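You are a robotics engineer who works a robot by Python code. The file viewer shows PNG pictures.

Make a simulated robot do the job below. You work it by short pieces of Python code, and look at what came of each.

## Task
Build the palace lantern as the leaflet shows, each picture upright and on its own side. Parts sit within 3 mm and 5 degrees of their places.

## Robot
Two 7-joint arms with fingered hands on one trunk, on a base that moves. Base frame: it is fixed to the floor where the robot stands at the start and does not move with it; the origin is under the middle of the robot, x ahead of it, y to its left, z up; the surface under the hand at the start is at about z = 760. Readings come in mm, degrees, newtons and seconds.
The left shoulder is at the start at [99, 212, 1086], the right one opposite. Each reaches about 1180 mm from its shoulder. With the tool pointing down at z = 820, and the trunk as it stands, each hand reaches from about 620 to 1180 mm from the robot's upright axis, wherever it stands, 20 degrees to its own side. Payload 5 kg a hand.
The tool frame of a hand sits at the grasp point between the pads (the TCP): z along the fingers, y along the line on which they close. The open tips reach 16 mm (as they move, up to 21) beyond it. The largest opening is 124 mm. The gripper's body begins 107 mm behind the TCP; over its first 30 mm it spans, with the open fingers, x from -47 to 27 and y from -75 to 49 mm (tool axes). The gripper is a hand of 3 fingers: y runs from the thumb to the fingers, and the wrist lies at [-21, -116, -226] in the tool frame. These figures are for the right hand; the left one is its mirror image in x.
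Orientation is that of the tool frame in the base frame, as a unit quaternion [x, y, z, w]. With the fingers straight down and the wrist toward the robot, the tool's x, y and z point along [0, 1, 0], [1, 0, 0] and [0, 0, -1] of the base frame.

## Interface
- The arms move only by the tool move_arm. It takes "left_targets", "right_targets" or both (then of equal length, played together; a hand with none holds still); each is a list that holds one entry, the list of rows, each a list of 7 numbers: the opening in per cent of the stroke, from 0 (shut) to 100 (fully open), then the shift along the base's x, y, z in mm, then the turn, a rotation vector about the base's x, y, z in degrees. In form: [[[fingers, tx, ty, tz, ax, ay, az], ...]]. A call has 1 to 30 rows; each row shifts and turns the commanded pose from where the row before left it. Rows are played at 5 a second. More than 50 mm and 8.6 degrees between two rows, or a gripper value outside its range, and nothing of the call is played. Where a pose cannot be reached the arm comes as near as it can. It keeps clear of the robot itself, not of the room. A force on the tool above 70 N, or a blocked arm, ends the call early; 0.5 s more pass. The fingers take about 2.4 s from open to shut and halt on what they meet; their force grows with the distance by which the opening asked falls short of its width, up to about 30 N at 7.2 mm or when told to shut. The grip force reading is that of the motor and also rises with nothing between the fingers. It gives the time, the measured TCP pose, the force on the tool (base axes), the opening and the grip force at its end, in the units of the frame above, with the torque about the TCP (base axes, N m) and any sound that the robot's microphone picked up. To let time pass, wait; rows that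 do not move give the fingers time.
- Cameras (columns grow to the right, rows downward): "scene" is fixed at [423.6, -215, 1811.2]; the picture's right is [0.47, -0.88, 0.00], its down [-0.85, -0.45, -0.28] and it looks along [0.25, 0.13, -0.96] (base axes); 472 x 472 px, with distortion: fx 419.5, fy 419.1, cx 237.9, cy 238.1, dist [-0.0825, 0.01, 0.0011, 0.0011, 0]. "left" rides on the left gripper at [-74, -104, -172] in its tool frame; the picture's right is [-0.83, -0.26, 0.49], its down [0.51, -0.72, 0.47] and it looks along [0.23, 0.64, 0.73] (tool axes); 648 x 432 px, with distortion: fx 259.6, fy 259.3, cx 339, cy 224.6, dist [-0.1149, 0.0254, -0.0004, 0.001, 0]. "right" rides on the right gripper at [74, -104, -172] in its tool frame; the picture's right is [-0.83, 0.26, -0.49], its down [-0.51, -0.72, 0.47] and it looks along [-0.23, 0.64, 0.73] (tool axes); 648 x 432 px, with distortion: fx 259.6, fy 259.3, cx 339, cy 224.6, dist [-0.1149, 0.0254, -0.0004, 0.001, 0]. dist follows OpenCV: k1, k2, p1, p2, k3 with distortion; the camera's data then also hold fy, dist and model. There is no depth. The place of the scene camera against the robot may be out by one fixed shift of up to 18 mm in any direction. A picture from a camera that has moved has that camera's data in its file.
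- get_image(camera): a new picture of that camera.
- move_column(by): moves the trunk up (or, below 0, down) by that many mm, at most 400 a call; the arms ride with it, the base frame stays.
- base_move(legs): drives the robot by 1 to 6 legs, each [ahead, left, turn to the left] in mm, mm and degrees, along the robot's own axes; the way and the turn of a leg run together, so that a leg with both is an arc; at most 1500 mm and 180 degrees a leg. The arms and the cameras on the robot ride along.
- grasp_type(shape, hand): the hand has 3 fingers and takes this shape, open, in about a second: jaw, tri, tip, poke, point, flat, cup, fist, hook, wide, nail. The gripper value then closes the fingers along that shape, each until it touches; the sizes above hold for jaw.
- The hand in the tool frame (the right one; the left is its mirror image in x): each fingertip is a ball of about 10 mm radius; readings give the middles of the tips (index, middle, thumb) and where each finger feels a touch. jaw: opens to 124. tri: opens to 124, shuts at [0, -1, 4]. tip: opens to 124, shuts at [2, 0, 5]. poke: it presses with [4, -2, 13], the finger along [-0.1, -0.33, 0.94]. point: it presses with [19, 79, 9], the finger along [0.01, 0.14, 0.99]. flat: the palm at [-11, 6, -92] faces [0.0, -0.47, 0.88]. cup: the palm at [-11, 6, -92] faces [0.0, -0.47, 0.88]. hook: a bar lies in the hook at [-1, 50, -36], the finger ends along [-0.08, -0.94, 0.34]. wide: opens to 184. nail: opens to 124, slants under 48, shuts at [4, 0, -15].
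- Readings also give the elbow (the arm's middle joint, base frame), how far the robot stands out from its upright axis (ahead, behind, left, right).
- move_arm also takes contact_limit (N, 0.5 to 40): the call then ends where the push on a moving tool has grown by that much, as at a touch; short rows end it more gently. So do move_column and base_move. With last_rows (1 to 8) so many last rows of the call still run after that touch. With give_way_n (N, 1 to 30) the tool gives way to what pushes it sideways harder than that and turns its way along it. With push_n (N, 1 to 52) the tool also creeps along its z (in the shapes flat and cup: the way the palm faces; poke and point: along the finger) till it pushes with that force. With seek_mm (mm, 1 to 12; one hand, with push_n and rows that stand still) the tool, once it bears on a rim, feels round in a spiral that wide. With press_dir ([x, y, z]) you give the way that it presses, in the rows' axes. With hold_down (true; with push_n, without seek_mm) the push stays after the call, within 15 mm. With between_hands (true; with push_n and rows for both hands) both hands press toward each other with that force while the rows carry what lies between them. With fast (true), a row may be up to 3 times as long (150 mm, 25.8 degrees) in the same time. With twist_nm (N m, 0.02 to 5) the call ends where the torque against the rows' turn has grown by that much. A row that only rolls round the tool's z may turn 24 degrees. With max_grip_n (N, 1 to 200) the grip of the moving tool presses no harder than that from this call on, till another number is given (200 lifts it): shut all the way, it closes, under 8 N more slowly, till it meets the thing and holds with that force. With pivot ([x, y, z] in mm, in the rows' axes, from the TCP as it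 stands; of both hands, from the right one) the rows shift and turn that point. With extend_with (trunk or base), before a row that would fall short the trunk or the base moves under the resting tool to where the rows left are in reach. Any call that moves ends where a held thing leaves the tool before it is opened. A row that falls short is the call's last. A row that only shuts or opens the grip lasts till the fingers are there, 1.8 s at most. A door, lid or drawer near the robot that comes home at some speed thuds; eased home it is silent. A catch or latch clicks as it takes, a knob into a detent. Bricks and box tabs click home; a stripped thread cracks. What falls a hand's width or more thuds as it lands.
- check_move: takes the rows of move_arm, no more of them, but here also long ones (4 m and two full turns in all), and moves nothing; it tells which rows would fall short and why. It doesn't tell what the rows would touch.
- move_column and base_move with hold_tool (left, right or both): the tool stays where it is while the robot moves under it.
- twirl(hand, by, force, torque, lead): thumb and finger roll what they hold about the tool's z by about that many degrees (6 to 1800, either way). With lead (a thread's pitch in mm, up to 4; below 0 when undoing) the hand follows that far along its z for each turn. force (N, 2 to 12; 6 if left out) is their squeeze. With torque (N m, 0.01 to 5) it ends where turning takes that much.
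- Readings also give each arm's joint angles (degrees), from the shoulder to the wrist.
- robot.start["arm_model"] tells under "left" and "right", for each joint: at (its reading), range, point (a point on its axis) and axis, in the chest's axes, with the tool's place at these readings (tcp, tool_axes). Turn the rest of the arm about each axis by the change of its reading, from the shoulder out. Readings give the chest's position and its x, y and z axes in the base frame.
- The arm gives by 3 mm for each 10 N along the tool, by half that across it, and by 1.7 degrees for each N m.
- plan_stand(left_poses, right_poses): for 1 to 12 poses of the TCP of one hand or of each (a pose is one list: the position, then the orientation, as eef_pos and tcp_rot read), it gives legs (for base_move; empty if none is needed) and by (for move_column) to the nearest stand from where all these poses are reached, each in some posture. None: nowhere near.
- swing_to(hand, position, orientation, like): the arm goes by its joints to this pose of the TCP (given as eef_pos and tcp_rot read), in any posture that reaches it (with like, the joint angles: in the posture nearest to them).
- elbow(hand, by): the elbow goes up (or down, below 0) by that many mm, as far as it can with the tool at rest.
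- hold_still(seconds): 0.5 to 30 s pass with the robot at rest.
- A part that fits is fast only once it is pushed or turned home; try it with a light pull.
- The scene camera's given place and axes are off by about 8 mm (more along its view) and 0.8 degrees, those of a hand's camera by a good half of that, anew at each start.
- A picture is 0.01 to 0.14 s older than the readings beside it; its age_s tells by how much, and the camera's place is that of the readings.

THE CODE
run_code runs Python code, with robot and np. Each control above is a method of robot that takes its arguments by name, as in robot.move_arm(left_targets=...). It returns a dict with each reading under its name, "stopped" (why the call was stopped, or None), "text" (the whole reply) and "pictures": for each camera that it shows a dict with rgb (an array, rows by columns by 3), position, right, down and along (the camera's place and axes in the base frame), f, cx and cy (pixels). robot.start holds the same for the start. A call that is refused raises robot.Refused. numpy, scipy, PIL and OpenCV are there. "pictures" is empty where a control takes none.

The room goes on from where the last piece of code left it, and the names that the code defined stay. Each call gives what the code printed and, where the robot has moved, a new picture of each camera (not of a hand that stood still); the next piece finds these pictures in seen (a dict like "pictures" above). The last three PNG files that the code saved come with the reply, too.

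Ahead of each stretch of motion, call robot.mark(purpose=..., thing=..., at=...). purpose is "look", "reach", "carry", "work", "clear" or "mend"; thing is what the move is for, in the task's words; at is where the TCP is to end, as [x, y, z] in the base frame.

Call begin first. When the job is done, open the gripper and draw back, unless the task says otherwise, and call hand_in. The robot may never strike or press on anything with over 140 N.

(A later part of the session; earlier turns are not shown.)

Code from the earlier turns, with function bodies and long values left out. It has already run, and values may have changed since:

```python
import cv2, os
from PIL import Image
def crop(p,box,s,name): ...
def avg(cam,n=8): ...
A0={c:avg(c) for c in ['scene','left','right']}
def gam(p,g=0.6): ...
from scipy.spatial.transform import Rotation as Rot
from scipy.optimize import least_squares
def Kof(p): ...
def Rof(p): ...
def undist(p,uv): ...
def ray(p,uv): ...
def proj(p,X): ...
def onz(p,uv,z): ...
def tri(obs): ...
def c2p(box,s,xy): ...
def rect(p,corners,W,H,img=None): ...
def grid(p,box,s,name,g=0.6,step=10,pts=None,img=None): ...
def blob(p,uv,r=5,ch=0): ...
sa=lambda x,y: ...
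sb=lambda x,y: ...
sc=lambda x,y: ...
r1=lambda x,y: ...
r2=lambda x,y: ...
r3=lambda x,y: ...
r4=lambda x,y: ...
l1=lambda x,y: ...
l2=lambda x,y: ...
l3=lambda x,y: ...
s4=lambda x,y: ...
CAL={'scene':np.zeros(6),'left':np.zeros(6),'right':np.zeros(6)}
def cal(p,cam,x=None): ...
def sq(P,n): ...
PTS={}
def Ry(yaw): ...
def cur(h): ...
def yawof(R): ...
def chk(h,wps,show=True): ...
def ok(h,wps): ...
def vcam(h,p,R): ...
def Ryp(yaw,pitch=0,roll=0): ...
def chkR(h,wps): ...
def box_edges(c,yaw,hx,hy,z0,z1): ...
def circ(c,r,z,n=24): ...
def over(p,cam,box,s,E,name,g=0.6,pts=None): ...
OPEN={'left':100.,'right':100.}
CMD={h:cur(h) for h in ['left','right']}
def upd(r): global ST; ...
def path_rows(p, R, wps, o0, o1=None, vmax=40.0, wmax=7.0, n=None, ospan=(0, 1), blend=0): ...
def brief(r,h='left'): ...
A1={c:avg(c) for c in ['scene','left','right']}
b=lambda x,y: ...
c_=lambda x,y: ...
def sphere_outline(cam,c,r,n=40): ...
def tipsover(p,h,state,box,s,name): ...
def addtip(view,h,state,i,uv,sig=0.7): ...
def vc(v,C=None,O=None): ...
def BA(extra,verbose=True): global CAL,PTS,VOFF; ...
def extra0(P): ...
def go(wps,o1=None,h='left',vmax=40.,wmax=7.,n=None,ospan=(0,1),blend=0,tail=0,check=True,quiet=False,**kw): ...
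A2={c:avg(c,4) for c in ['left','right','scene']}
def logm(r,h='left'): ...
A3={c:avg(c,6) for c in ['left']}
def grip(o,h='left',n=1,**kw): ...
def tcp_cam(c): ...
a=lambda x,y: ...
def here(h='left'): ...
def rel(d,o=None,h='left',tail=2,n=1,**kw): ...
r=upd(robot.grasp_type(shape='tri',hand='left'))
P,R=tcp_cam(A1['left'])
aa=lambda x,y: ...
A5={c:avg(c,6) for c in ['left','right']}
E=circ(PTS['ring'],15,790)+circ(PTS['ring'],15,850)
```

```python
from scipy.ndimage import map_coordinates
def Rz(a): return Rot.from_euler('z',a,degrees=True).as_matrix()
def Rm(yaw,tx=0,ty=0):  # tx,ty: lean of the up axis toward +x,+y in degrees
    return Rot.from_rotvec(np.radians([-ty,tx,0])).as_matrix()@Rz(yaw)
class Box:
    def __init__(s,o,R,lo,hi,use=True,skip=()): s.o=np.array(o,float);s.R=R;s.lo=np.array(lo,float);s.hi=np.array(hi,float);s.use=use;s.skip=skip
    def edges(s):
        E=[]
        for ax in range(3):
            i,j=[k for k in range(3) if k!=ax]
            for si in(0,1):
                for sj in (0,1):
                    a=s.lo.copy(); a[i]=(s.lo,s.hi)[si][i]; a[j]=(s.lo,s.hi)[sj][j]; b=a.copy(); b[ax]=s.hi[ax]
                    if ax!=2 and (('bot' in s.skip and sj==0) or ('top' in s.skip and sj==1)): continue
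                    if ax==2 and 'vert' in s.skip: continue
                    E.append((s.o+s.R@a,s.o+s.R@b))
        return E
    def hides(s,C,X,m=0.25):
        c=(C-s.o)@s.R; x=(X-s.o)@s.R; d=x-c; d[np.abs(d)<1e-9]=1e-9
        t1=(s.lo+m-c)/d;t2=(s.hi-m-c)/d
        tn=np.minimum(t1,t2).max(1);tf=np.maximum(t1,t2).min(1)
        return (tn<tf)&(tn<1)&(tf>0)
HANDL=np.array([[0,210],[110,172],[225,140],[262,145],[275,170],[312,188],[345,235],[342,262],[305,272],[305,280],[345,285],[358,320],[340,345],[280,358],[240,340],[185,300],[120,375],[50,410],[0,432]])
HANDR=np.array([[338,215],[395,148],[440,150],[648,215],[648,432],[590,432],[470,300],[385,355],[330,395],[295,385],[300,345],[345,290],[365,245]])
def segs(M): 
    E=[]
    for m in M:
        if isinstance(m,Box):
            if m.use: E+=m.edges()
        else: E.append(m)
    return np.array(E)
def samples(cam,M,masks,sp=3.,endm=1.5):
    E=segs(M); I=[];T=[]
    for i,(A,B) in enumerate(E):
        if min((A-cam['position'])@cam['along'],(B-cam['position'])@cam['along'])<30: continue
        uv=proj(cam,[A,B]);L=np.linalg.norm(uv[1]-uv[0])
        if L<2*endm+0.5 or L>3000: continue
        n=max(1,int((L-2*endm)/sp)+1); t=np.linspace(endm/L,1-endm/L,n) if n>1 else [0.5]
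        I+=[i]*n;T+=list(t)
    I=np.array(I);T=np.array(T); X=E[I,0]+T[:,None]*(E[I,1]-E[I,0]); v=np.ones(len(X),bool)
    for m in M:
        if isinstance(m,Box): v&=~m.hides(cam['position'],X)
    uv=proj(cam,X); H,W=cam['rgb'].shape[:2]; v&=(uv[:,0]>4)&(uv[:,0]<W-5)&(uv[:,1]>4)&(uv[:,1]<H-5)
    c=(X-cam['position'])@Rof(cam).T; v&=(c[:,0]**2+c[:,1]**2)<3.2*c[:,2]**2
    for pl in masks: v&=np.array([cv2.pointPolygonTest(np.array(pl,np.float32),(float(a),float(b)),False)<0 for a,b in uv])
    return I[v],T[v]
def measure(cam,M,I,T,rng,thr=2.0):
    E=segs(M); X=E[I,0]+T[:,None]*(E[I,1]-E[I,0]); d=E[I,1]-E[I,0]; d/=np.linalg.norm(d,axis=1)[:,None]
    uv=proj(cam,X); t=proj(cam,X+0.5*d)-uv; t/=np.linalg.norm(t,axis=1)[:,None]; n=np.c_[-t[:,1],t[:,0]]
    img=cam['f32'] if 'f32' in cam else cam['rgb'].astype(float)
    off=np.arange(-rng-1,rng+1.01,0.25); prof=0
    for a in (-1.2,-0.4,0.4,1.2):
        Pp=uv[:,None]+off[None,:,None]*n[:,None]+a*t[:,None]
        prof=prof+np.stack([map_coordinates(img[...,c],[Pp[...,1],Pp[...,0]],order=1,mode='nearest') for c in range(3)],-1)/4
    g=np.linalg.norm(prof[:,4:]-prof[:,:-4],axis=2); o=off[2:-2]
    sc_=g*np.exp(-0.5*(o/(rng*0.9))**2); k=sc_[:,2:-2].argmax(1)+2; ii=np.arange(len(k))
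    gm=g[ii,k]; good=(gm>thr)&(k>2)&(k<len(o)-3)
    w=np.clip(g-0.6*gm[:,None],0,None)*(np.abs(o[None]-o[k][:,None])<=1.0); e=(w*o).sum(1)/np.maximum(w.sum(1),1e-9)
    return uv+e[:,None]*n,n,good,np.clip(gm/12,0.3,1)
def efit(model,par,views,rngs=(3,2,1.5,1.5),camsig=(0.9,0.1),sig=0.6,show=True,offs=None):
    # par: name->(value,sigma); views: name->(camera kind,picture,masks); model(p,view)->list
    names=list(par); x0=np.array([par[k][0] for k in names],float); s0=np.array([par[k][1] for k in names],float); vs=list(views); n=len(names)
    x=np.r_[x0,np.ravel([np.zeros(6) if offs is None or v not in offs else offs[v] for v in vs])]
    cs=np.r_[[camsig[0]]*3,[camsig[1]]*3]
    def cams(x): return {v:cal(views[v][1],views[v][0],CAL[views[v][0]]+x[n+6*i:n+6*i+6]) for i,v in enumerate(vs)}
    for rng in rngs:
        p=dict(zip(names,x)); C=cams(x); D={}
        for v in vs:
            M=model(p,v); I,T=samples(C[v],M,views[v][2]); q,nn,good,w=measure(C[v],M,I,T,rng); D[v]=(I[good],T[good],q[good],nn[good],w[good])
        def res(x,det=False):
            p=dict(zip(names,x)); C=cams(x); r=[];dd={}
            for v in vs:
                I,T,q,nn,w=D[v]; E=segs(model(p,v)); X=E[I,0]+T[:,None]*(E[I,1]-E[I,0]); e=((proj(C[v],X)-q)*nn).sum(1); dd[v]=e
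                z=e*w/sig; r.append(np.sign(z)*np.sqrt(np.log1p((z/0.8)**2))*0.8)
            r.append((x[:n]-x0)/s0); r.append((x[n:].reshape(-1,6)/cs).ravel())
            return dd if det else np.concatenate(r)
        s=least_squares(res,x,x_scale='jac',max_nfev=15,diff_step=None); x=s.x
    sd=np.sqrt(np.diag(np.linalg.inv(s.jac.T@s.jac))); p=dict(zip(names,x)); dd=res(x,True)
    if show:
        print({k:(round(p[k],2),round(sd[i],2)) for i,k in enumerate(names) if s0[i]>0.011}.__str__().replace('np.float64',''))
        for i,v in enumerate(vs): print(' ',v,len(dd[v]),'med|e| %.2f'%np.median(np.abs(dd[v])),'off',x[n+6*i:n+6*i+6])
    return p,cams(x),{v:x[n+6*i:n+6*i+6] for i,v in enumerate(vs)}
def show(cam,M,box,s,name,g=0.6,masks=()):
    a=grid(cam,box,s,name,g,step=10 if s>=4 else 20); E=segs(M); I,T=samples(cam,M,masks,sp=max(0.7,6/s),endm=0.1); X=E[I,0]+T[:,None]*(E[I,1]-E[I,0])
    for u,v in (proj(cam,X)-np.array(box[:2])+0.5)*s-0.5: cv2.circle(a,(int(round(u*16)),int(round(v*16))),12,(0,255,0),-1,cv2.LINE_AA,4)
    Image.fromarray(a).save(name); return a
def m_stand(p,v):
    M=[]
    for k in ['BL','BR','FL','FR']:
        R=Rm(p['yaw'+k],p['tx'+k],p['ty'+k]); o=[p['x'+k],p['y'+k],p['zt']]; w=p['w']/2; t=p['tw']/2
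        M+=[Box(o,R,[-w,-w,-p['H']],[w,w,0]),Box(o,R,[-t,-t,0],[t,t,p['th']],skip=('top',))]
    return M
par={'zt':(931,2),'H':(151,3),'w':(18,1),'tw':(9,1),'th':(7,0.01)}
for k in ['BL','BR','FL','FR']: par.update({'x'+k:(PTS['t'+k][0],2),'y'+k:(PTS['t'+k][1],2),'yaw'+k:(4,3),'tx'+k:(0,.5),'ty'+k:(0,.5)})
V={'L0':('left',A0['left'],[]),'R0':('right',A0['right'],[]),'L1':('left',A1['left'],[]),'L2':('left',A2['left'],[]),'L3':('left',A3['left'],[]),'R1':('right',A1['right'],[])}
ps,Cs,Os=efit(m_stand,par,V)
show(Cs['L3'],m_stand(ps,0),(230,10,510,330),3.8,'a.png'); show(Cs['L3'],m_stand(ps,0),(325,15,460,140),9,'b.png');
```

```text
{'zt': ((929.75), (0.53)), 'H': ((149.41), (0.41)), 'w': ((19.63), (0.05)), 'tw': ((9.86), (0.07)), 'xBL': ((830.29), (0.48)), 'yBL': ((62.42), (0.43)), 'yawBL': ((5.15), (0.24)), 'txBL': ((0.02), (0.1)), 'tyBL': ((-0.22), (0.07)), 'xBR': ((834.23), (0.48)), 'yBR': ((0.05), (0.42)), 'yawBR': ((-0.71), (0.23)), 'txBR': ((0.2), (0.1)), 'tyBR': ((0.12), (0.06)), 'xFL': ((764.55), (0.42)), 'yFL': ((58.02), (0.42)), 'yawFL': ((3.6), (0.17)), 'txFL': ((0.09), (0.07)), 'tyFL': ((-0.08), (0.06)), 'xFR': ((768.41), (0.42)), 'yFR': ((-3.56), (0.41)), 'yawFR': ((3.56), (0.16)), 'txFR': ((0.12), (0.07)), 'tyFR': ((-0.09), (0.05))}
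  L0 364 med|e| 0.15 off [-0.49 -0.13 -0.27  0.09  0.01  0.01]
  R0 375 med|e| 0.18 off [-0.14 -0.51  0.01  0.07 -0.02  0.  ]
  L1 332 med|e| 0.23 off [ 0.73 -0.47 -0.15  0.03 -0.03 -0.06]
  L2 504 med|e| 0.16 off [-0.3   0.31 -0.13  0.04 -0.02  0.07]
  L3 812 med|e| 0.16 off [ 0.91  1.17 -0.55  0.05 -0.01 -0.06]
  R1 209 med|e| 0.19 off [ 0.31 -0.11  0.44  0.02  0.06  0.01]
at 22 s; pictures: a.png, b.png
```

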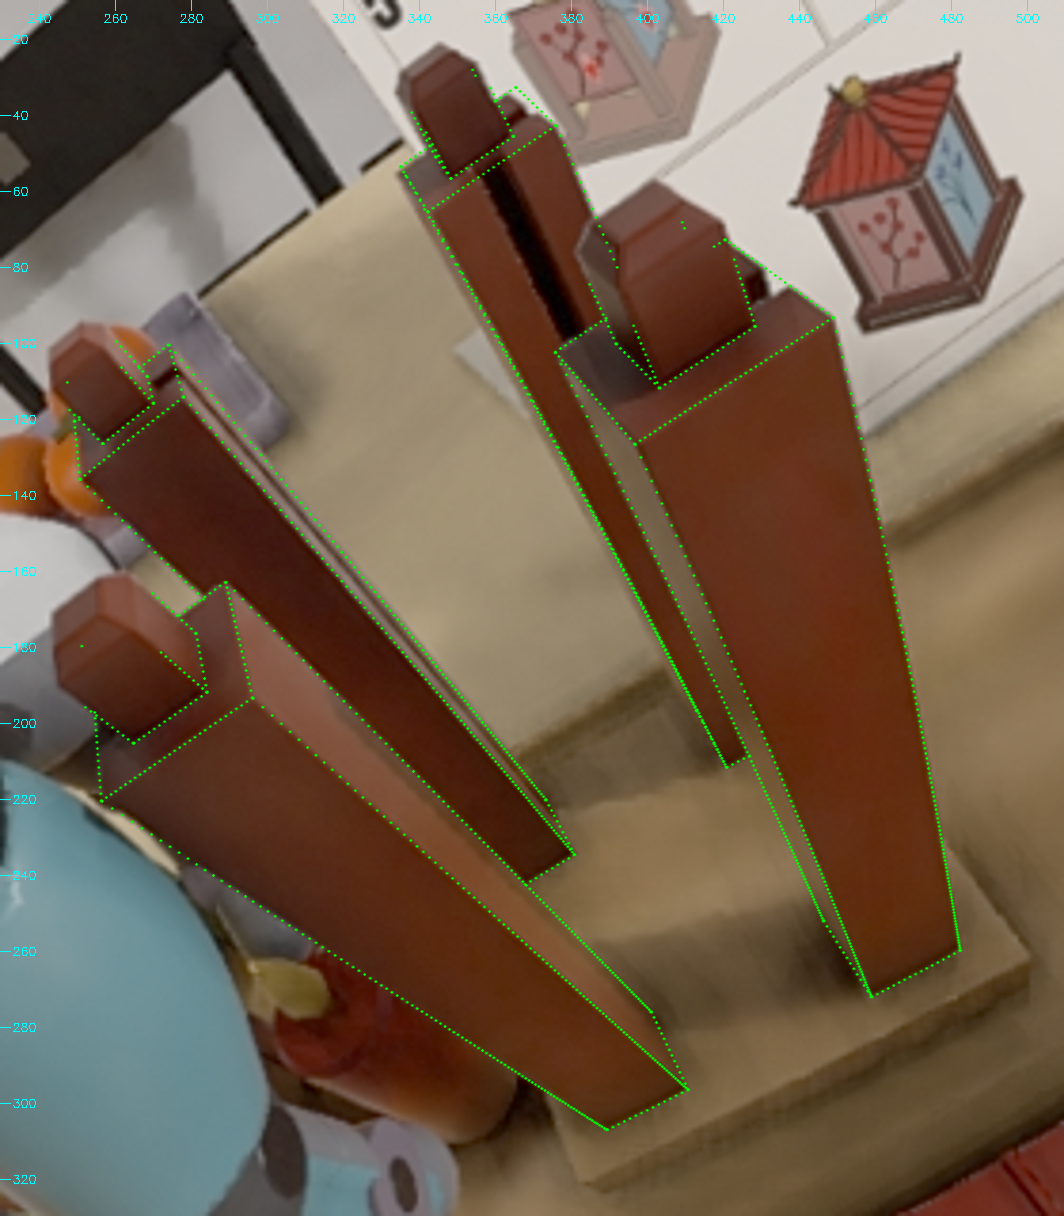

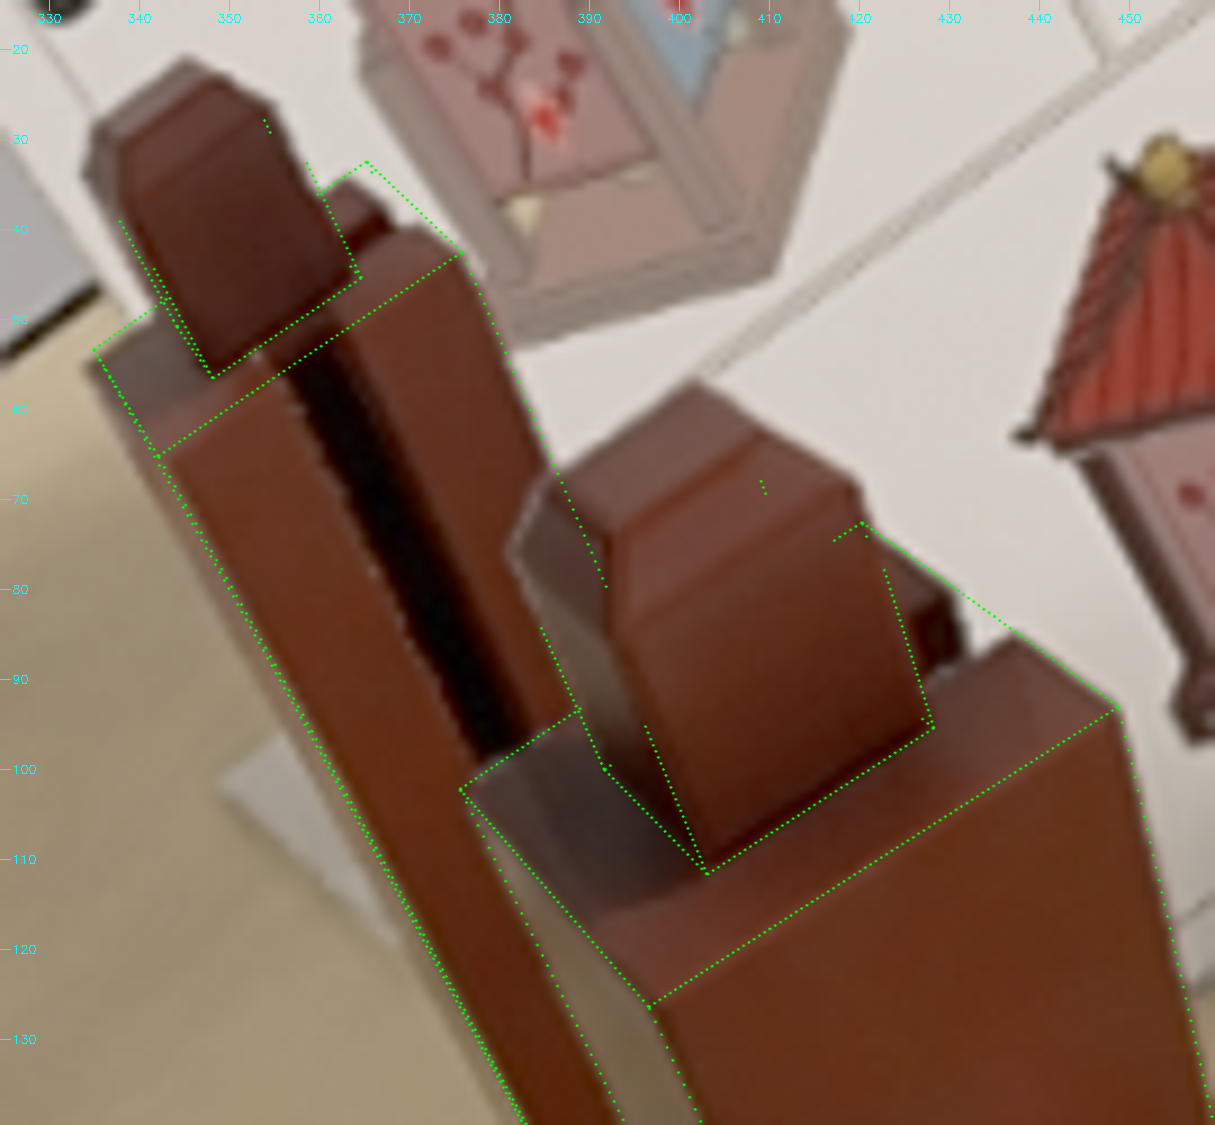

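```python
def post(o,R,gr,w=19.8,H=149.7,gw=4.5,bot=False,top=True):
    # o: middle of the top shoulder; gr: groove directions in the post's own axes
    w=w/2;o=np.array(o,float); M=[Box(o,R,[-w,-w,-H],[w,w,0])]
    if top: M.append(Box(o,R,[-5,-5,0],[5,5,9],skip=('top',)))
    if bot: M.append(Box(o,R,[-5,-5,-H-9],[5,5,-H],skip=('bot',)))
    for d in gr:
        d=np.array([*d,0.]); t=np.array([-d[1],d[0],0])
        for s_ in(-1,1): M.append((o+R@(d*w+s_*t*gw/2+[0,0,-1]),o+R@(d*w+s_*t*gw/2+[0,0,-H+1])))
    return M
GR={'BL':[(1,0),(0,-1)],'BR':[(-1,0),(0,-1)],'FL':[(1,0),(0,1)],'FR':[(1,0),(0,-1)]}
def m_stand(p,v):
    M=[]
    for k in GR: M+=post([p['x'+k],p['y'+k],p['zt']],Rm(p['yaw'+k]),GR[k],p['w'],p['H'],p['gw'])
    return M
par={'zt':(930,2),'H':(149.5,1),'w':(19.8,.3),'gw':(4.5,1)}
for k,xy in dict(BL=(830.3,62.4),BR=(834.2,0.85),FL=(764.55,58),FR=(768.4,-3.56)).items(): par.update({'x'+k:(xy[0],1),'y'+k:(xy[1],1),'yaw'+k:(3.7,.5)})
ps,Cs,Os=efit(m_stand,par,V,rngs=(1.5,1.2,1.2),offs=Os)
CMD['left']=(np.array([650.2,-263.0,850.]),Ry(-45))
tp=np.array([ps['xBR'],ps['yBR'],921.])
robot.mark(purpose='reach',thing='post',at=tp.tolist())
r=go([((650.2,-263,925),Ry(-45)),((780,-80,1000),Ry(-8)),((tp[0],tp[1],1000),Ry(3.7)),((tp[0],tp[1],966),Ry(3.7))],o1=28,ospan=(0.2,0.7),blend=0.8,tail=1)
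A6={c:avg(c,6) for c in ['left']}
```

```text
{'zt': ((929.54), (0.5)), 'H': ((149.59), (0.32)), 'w': ((19.69), (0.04)), 'gw': ((4.23), (0.08)), 'xBL': ((830.79), (0.37)), 'yBL': ((62.37), (0.35)), 'yawBL': ((4.12), (0.22)), 'xBR': ((834.57), (0.36)), 'yBR': ((0.46), (0.33)), 'yawBR': ((3.63), (0.17)), 'xFL': ((764.77), (0.33)), 'yFL': ((58.05), (0.34)), 'yawFL': ((3.58), (0.16)), 'xFR': ((768.64), (0.33)), 'yFR': ((-3.66), (0.33)), 'yawFR': ((3.56), (0.14))}
  L0 473 med|e| 0.11 off [-0.37  0.05 -0.26  0.07 -0.02 -0.05]
  R0 560 med|e| 0.10 off [-0.1  -0.38 -0.34  0.1   0.06 -0.01]
  L1 377 med|e| 0.19 off [ 0.47 -0.41 -0.08  0.08  0.02 -0.12]
  L2 574 med|e| 0.18 off [-0.48  0.45 -0.04  0.13  0.05  0.01]
  L3 940 med|e| 0.15 off [ 0.99  1.38 -0.4   0.17  0.03 -0.1 ]
  R1 339 med|e| 0.17 off [ 0.47 -0.01  0.43  0.02  0.08 -0.02]
left t 25.6 stop: None pos [834.1  -1.9 968. ] yaw 3.40 zaxis [-0.25  0.07] F [-0.8, -0.2, 0.0] T [-0.01, 0.0, -0.01] w 34.0 g 0.0
    left joints allow a turn about the tool's z of : [200.0, -130.0]
    tips [[-13.7, 26.9, 4.5], [12.8, 27.0, 4.8], [0.1, -28.6, 3.7]] elbow [540.5, 381.5, 1019.6] J [115.1, 24.4, -62.4, 98.1, 47.0, -99.4, 62.4]
    cmd [834.57   0.46 966.  ] mount [ -73.13 -104.16 -171.58]
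at 26 s; pictures: scene, left
```

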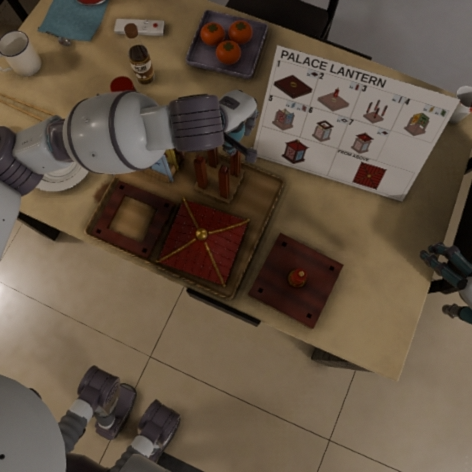

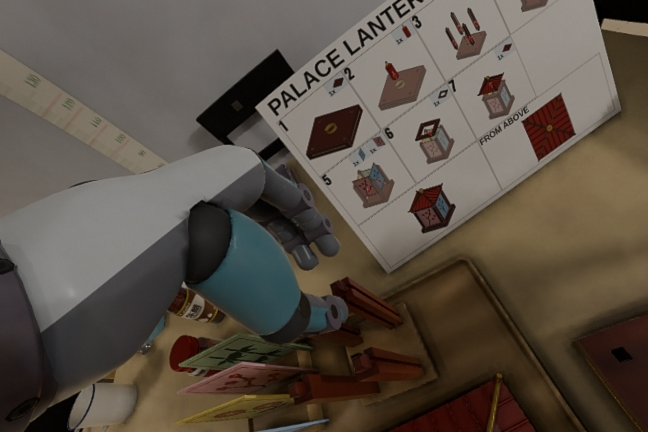

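```python
def true_tcp(camfit):
    # fitted (true) camera -> TCP, through the calibrated mount
    x=CAL['left']; Rc=Rof(camfit); Rn=(Rc.T@Rot.from_rotvec(np.radians(x[3:])).as_matrix().T).T
    q={'position':camfit['position']-x[:3]@Rn,'right':Rn[0],'down':Rn[1],'along':Rn[2]}; return tcp_cam(q)
def pr(P,R,t=''): print(t,P,'yaw %.2f'%yawof(R),'z',np.degrees(R.as_matrix()[:2,2]))
fixp=lambda p:{k:(v,0.01) for k,v in p.items()}
_,C,O=efit(m_stand,fixp(ps),{'L':('left',A6['left'],[HANDL])},camsig=(1.,0.12))
pr(*true_tcp(C['L']),'fit'); pr(*tcp_cam(A6['left']),'cam'); pr(*cur('left'),'read')
show(C['L'],m_stand(ps,0),(270,220,450,420),5,'a.png',masks=[HANDL]);
```

```text
{}
  L 411 med|e| 0.14 off [-0.97  1.65  0.15  0.03 -0.01  0.08]
fit [834.13  -1.68 967.03] yaw 3.33 z [ 0.07 -0.07]
cam [834.92  -3.34 967.34] yaw 3.39 z [ 0.06 -0.12]
read [834.1  -1.9 968. ] yaw 3.40 z [-0.25  0.07]
at 26 s; pictures: a.png
```

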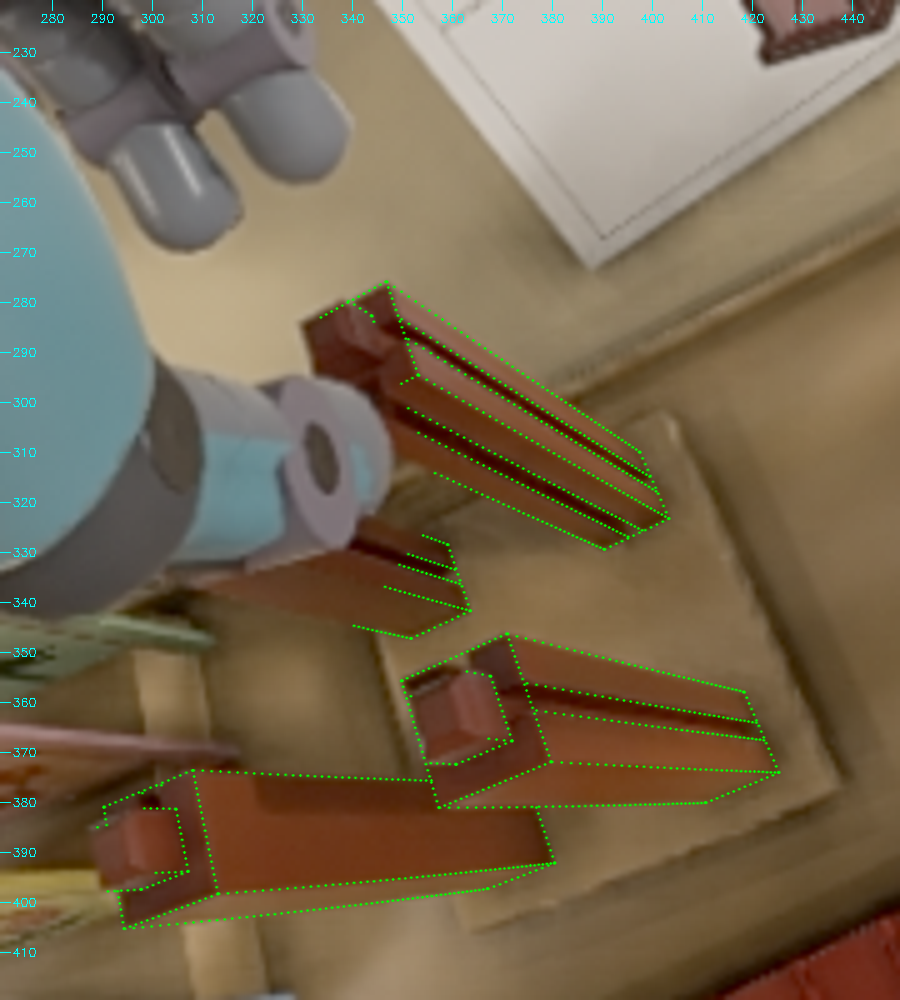

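```python
CMD['left']=(true_tcp(C['L'])[0],Ry(3.35))
r=go([((834.8,0.7,952),Ry(3.65)),((834.8,0.7,921),Ry(3.65))],vmax=12,contact_limit=3)
r=grip(0,n=2,max_grip_n=14)
A7={c:avg(c,6) for c in ['left']}
grid(A7['left'],(270,220,450,420),5,'a.png');
```

```text
left t 27.9 stop: None pos [834.8   3.9 919.9] yaw 3.97 zaxis [-0.16 -0.01] F [0.0, 0.3, 0.1] T [0.04, -0.01, -0.04] w 34.8 g 0.0
    left joints allow a turn about the tool's z of : [210.0, -130.0]
    tips [[-13.7, 26.9, 4.5], [12.8, 27.0, 4.8], [0.1, -28.6, 3.7]] elbow [532.6, 387.4, 990.2] J [111.4, 25.4, -63.4, 99.1, 44.1, -97.2, 63.4]
    cmd [834.8   0.7 921. ] mount [ -73.37 -104.32 -172.51]
left t 29.4 stop: None pos [834.5   3.8 920. ] yaw 4.13 zaxis [-0.01  0.16] F [-1.3, -0.1, 0.0] T [-0.04, -0.02, 0.06] w 14.4 g 14.0
    left_mean force : [-0.03, 0.23, 0.14]
    left_touch : [[-11.1, 12.6, 5.0], [4.4, 9.3, 1.8], [-1.8, -6.1, 3.2]]
    right_mean force : [-0.1, -0.07, -0.11]
    left joints allow a turn about the tool's z of : [210.0, -130.0]
    tips [[-12.4, 19.0, 4.3], [12.0, 11.8, 2.5], [0.3, -14.9, 3.1]] elbow [532.6, 387.4, 990.2] J [111.4, 25.4, -63.4, 99.2, 44.0, -97.2, 63.5]
at 29 s; pictures: scene, left, a.png
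```

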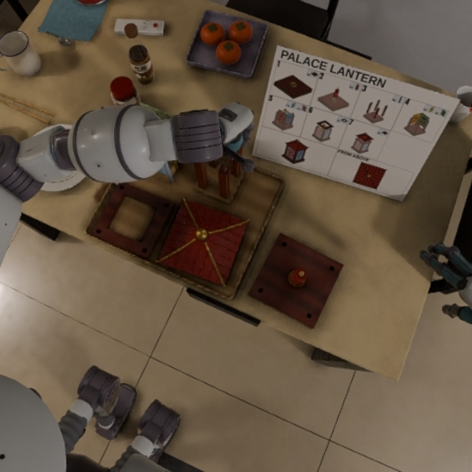

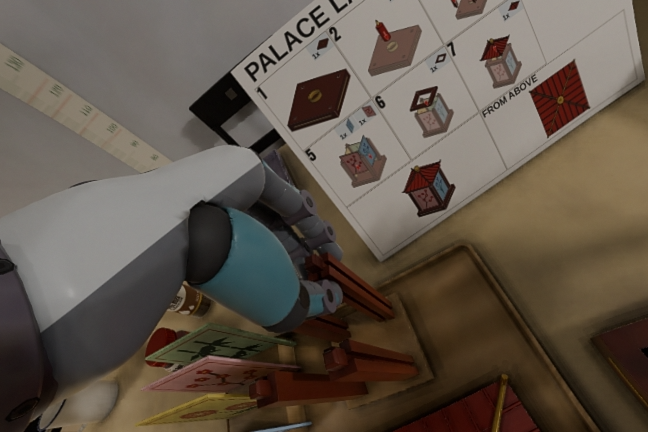

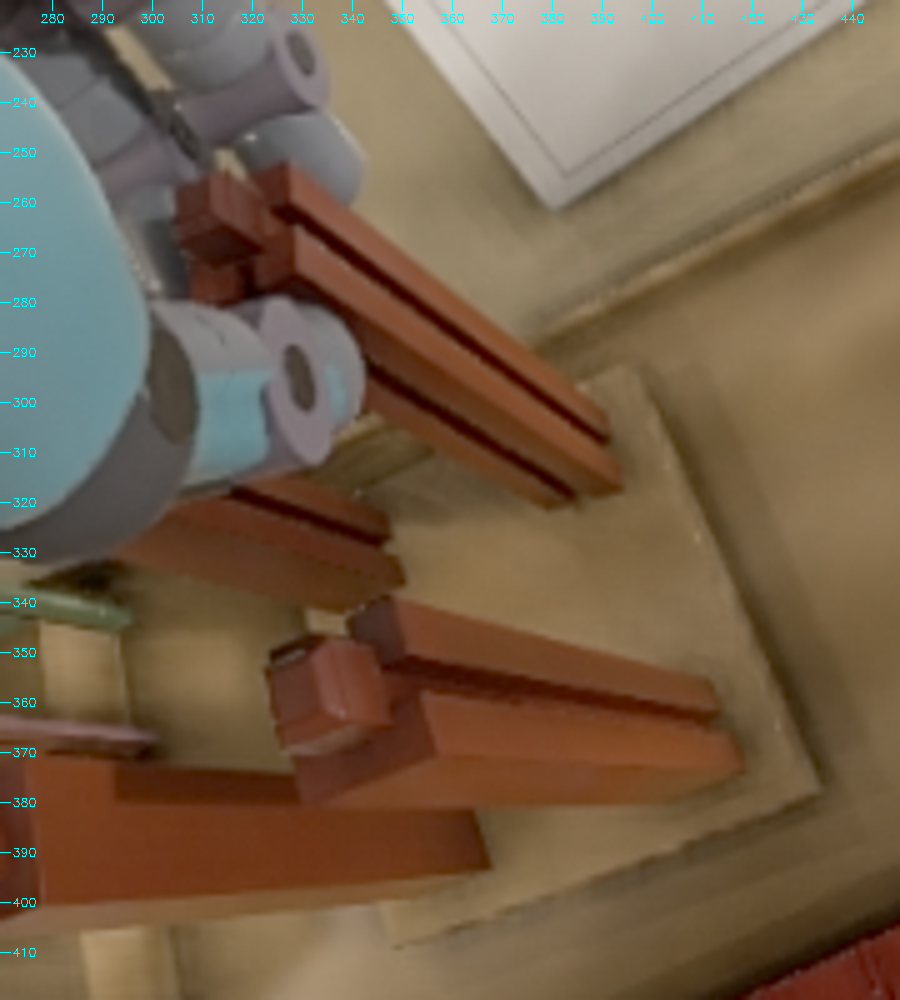

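```python
HANDL2=np.array([[0,210],[110,172],[225,140],[262,145],[275,170],[312,188],[340,225],[345,255],[335,262],[322,250],[300,250],[300,279],[330,277],[345,295],[338,314],[300,328],[275,338],[240,335],[185,300],[120,375],[50,410],[0,432]])
def mk_stand(left,held=None):
    def m(p,v):
        M=[]
        for k in left: M+=post([ps['x'+k],ps['y'+k],ps['zt']],Rm(ps['yaw'+k]),GR[k])
        if held:
            R=Rm(p['yaw'],p['tx'],p['ty']); M+=post(np.array([p['x'],p['y'],p['z']])+R@[0,0,149.7],R,GR[held])
        return M
    return m
m=mk_stand(['BL','FL','FR'],'BR')
p,C,O=efit(m,{'x':(ps['xBR'],.5),'y':(ps['yBR'],.5),'z':(780,.5),'yaw':(3.6,4),'tx':(1,2),'ty':(0,2)},{'L':('left',A7['left'],[HANDL2])},rngs=(4,3,2,1.5),camsig=(1.,0.12))
pr(*true_tcp(C['L']),'fit'); pr(*tcp_cam(A7['left']),'cam'); pr(*cur('left'),'read')
show(C['L'],m(p,0),(270,220,450,420),5,'a.png',masks=[HANDL2]);
```

```text
{'x': ((834.62), (0.27)), 'y': ((0.36), (0.25)), 'z': ((779.89), (0.46)), 'yaw': ((-5.11), (0.53)), 'tx': ((1.63), (0.16)), 'ty': ((-0.55), (0.13))}
  L 568 med|e| 0.16 off [-0.46  0.29  0.62  0.06 -0.02  0.06]
fit [835.25   2.93 919.8 ] yaw 3.92 z [ 0.05 -0.1 ]
cam [834.75   2.23 920.02] yaw 3.98 z [ 0.   -0.14]
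read [834.5   3.8 920. ] yaw 4.13 z [-0.01  0.16]
at 29 s; pictures: a.png
```

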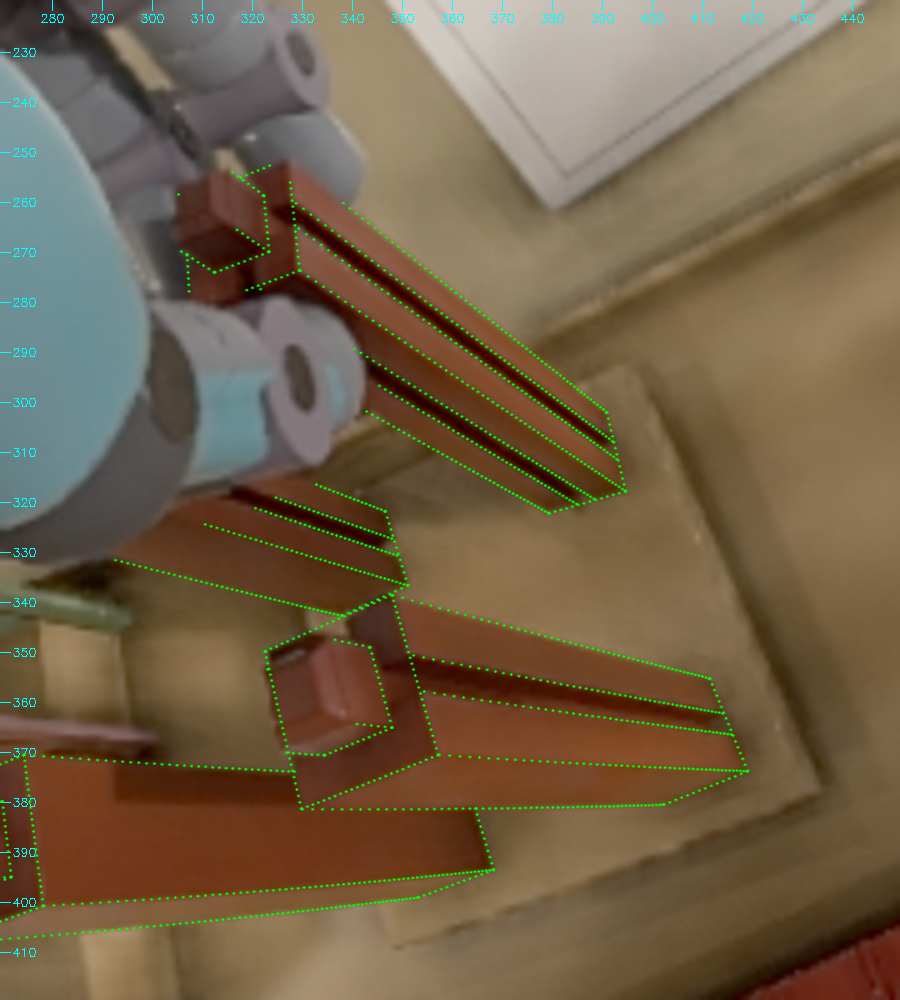

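```python
robot.mark(purpose='carry',thing='post',at=[715,-328,930])
CMD['left']=(np.array([835.2,2.9,919.9]),Ry(3.95))
r=go([((835.2,2.9,940),Ry(3.95))],vmax=6,contact_limit=8)
r=go([((835.2,2.9,985),Ry(3.95))],vmax=20)
A8={c:avg(c,6) for c in ['left','right']}
p0=dict(p)
m=mk_stand(['BL','FL','FR'],'BR')
show(cal(A8['left'],'left'),m({**p0,'z':845},0),(270,220,450,420),5,'a.png',masks=[HANDL2]);
```

```text
left t 31.0 stop: None pos [834.7   2.7 942.4] yaw 3.97 zaxis [ 0.25 -0.07] F [0.1, 0.2, 4.9] T [-0.06, -0.13, 0.07] w 10.2 g 14.7
    left_touch : [[-11.0, 9.2, 9.1], None, [-1.4, -1.5, 2.8]]
    left joints allow a turn about the tool's z of : [210.0, -130.0]
    tips [[-11.6, 12.0, 3.7], [13.0, 8.8, 1.1], [0.0, -9.3, 0.2]] elbow [538.3, 385.5, 1005.2] J [113.5, 25.3, -63.2, 98.8, 45.5, -98.0, 63.3]
    cmd [835.2   2.9 940. ] mount [ -72.24 -101.81 -171.72]
left t 32.2 stop: stopped in row 4 (left hand): the held thing left the tool; the commanded pose is now the measured one pos [834.7   3.6 963.9] yaw 3.97 zaxis [-0.24 -0.09] F [-0.2, -0.3, 0.1] T [-0.01, -0.03, -0.01] w 0.3 g 7.2
    left joints allow a turn about the tool's z of : [200.0, -130.0]
    stopped in row 4 (left hand) : the held thing left the tool; the commanded pose is now the measured one
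    tips [[-12.9, 8.2, 6.4], [11.9, 6.4, 5.3], [0.2, -8.2, 3.6]] elbow [540.8, 385.5, 1013.4] J [114.7, 24.7, -61.9, 98.3, 46.6, -99.7, 62.4]
    cmd [834.7   3.6 963.9] mount [ -71.74 -103.95 -172.96]
at 34 s; pictures: scene, left, a.png
```

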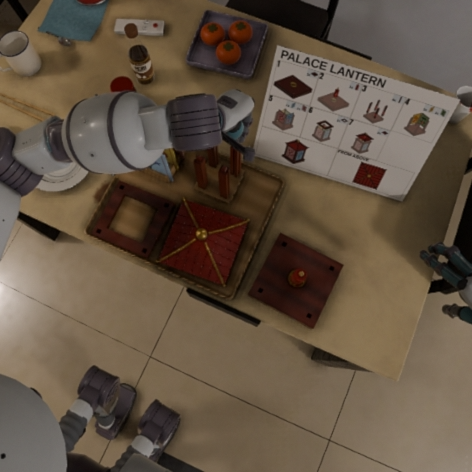

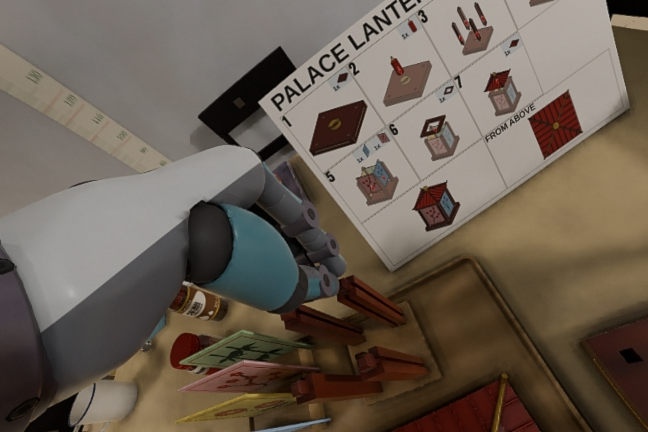

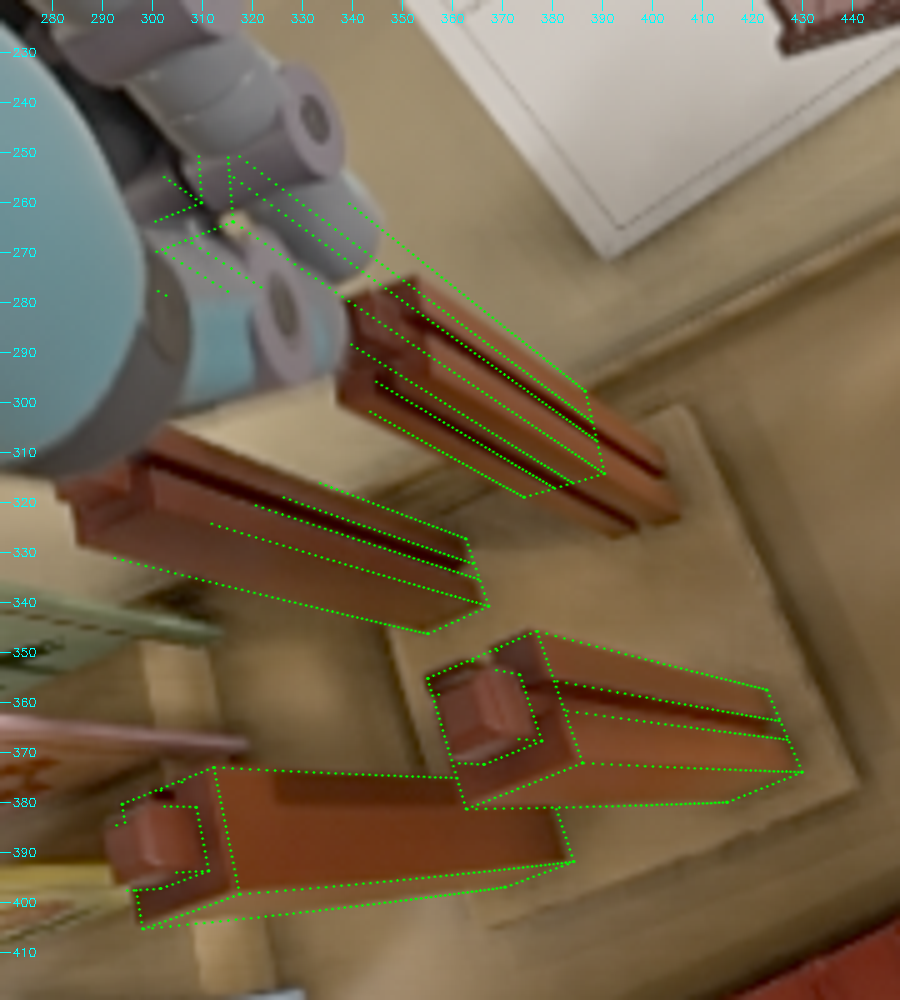

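```python
robot.mark(purpose='mend',thing='post',at=[834.6,0.5,916])
CMD['left']=(np.array([834.9,3.2,964.]),Ry(3.95))
r=go([((834.8,2.0,972),Ry(3.8))],o1=25,n=2)
r=upd(robot.grasp_type(shape='tip',hand='left')); OPEN['left']=100; brief(r)
r=grip(30,n=2)
A9={c:avg(c,6) for c in ['left']}
p,C,O=efit(m,{'x':(ps['xBR'],.5),'y':(ps['yBR'],.5),'z':(780,.5),'yaw':(0,5),'tx':(0,2),'ty':(0,2)},{'L':('left',A9['left'],[HANDL])},rngs=(4,3,2,1.5),camsig=(1.,0.12))
pr(*true_tcp(C['L']),'fit'); pr(*tcp_cam(A9['left']),'cam'); pr(*cur('left'),'read')
show(C['L'],m(p,0),(240,190,450,420),5,'a.png',masks=[HANDL]);
```

```text
left t 34.5 stop: None pos [835.2   2.4 974.2] yaw 3.97 zaxis [-0.08 -0.08] F [0.3, 0.9, 0.1] T [0.04, -0.03, 0.0] w 17.0 g 0.0
    left joints allow a turn about the tool's z of : [200.0, -130.0]
    tips [[-11.7, 19.0, 5.2], [12.9, 20.7, 5.5], [0.0, -21.5, 3.9]] elbow [543.7, 381.2, 1020.3] J [115.3, 24.4, -61.5, 97.9, 46.9, -100.2, 62.1]
    cmd [834.8   2.  972. ] mount [ -72.13 -103.78 -171.35]
left t 35.5 stop: None pos [835.1   2.3 973.9] yaw 3.97 zaxis [-0.08 -0.08] F [-0.7, 0.4, 0.4] T [-0.01, -0.03, -0.01] w 111.0 g 0.1
    tips [[-1.1, 68.5, 3.1], [13.0, -3.6, -53.2], [0.5, -71.0, 2.1]] elbow [543.7, 381.2, 1020.3] J [115.3, 24.4, -61.6, 97.9, 46.9, -100.2, 62.1]
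left t 37.8 stop: None pos [835.1   2.3 973.8] yaw 3.97 zaxis [-0.24 -0.09] F [0.4, -0.3, 0.8] T [0.02, -0.04, -0.01] w 36.9 g 0.1
    left_mean force : [-0.05, -0.09, 0.12]
    right_mean force : [0.04, -0.08, 0.18]
    left joints allow a turn about the tool's z of : [200.0, -130.0]
    tips [[-1.2, 27.3, 4.4], [13.6, -3.4, -56.9], [-0.9, -30.0, 3.6]] elbow [543.7, 381.2, 1020.3] J [115.3, 24.4, -61.6, 97.9, 46.9, -100.2, 62.1]
{'x': ((834.57), (0.29)), 'y': ((0.42), (0.3)), 'z': ((779.92), (0.48)), 'yaw': ((-4.5), (0.67)), 'tx': ((-0.03), (0.16)), 'ty': ((-0.06), (0.15))}
  L 416 med|e| 0.15 off [-0.19  0.42  0.06  0.11  0.02  0.02]
fit [835.67   2.77 972.96] yaw 3.87 z [ 0.08 -0.09]
cam [835.55   2.62 973.01] yaw 3.95 z [-0.01 -0.06]
read [835.1   2.3 973.8] yaw 3.97 z [-0.24 -0.09]
at 38 s; pictures: scene, left, a.png
```

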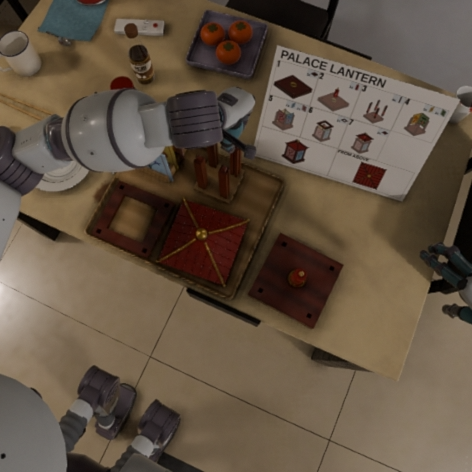

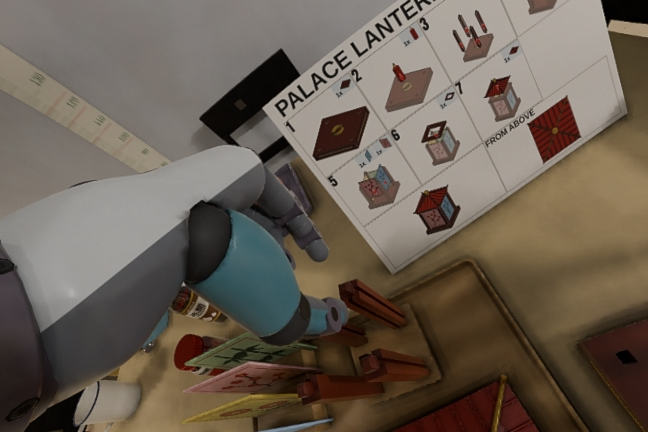

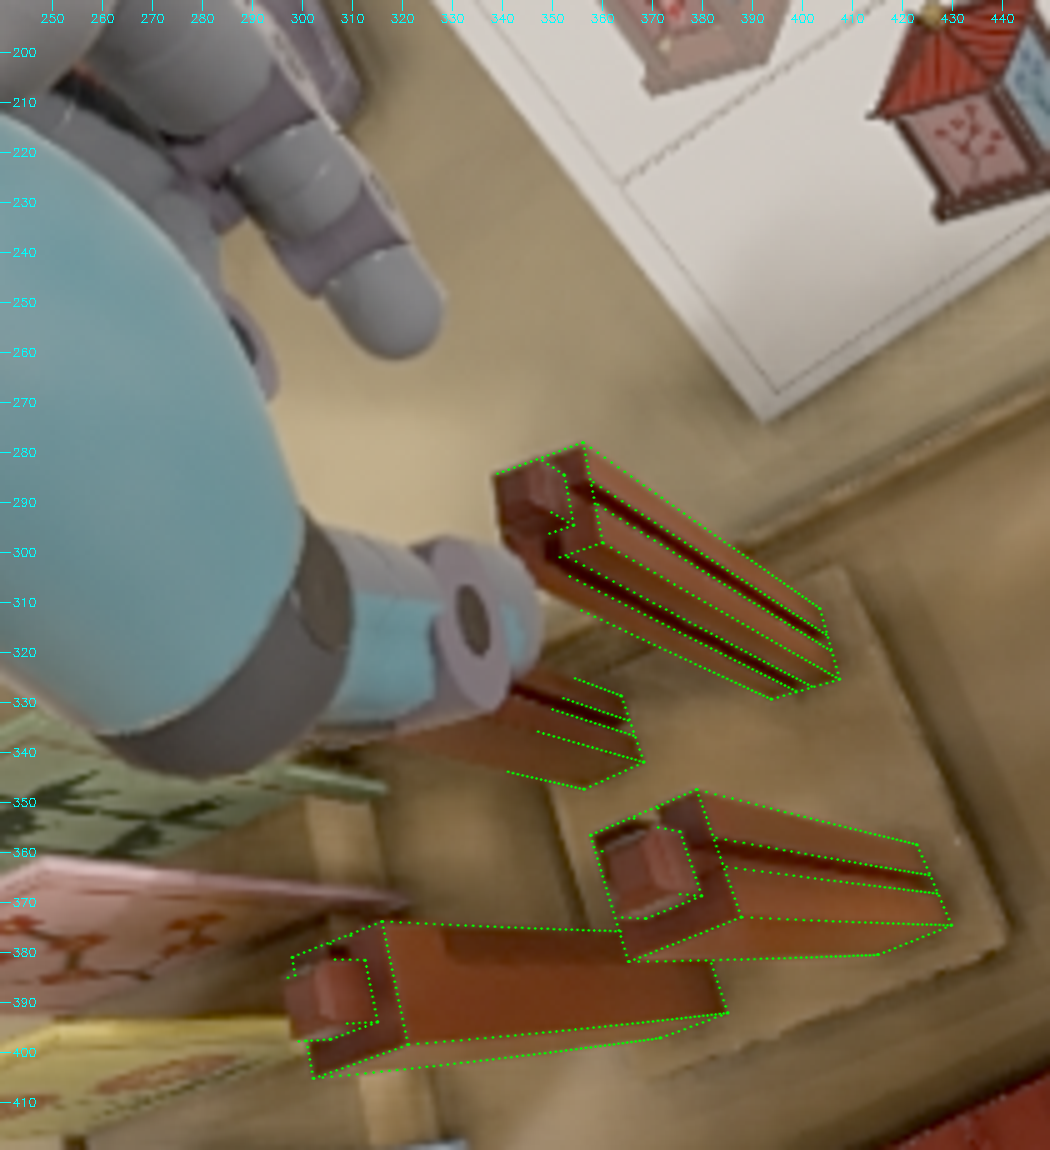

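```python
pBR=dict(p)
CMD['left']=(np.array([835.6,2.7,973.]),Ry(3.9))
r=go([((835.4,1.5,952),Ry(-3.5)),((835.4,1.5,918),Ry(-3.5))],vmax=12,contact_limit=3)
def loc(model,par,mask=HANDL,box=(240,190,450,420),rngs=(3,2,1.5),s=5,name='a.png'):
    L=avg('left',6)
    p,C,O=efit(model,par,{'L':('left',L,[mask])},rngs=rngs,camsig=(1.,0.12))
    P,R=true_tcp(C['L']); pr(P,R,'fit'); pr(*tcp_cam(L),'cam'); pr(*cur('left'),'read')
    show(C['L'],model(p,'L'),box,s,name,masks=[mask]); return p,P,R,L,C['L']
p,P,R,L,Cm=loc(m,fixp(pBR)); print('post in tool',R.inv().apply([834.57,0.42,P[2]]-P))
```

```text
left t 40.6 stop: None pos [835.3   1.4 915.9] yaw -3.56 zaxis [ 0.16 -0.17] F [-0.4, 0.3, -0.3] T [0.01, -0.04, 0.01] w 36.8 g 0.1
    left joints allow a turn about the tool's z of : [200.0, -130.0]
    tips [[-1.2, 27.3, 4.4], [13.6, -3.4, -56.9], [-0.9, -30.0, 3.6]] elbow [530.4, 400.9, 985.5] J [110.8, 26.8, -62.9, 99.7, 46.2, -92.5, 56.8]
    cmd [835.4   1.5 918. ] mount [ -73.21 -105.58 -173.41]
{}
  L 465 med|e| 0.14 off [-0.88 -0.07  0.32  0.17 -0.02 -0.02]
fit [834.75   0.84 917.21] yaw -3.77 z [ 0.27 -0.2 ]
cam [833.71   0.36 916.75] yaw -3.71 z [ 0.12 -0.15]
read [835.3   1.4 915.9] yaw -3.56 z [ 0.16 -0.17]
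post in tool [-0.43 -0.15  0.  ]
at 41 s; pictures: scene, left, a.png
```

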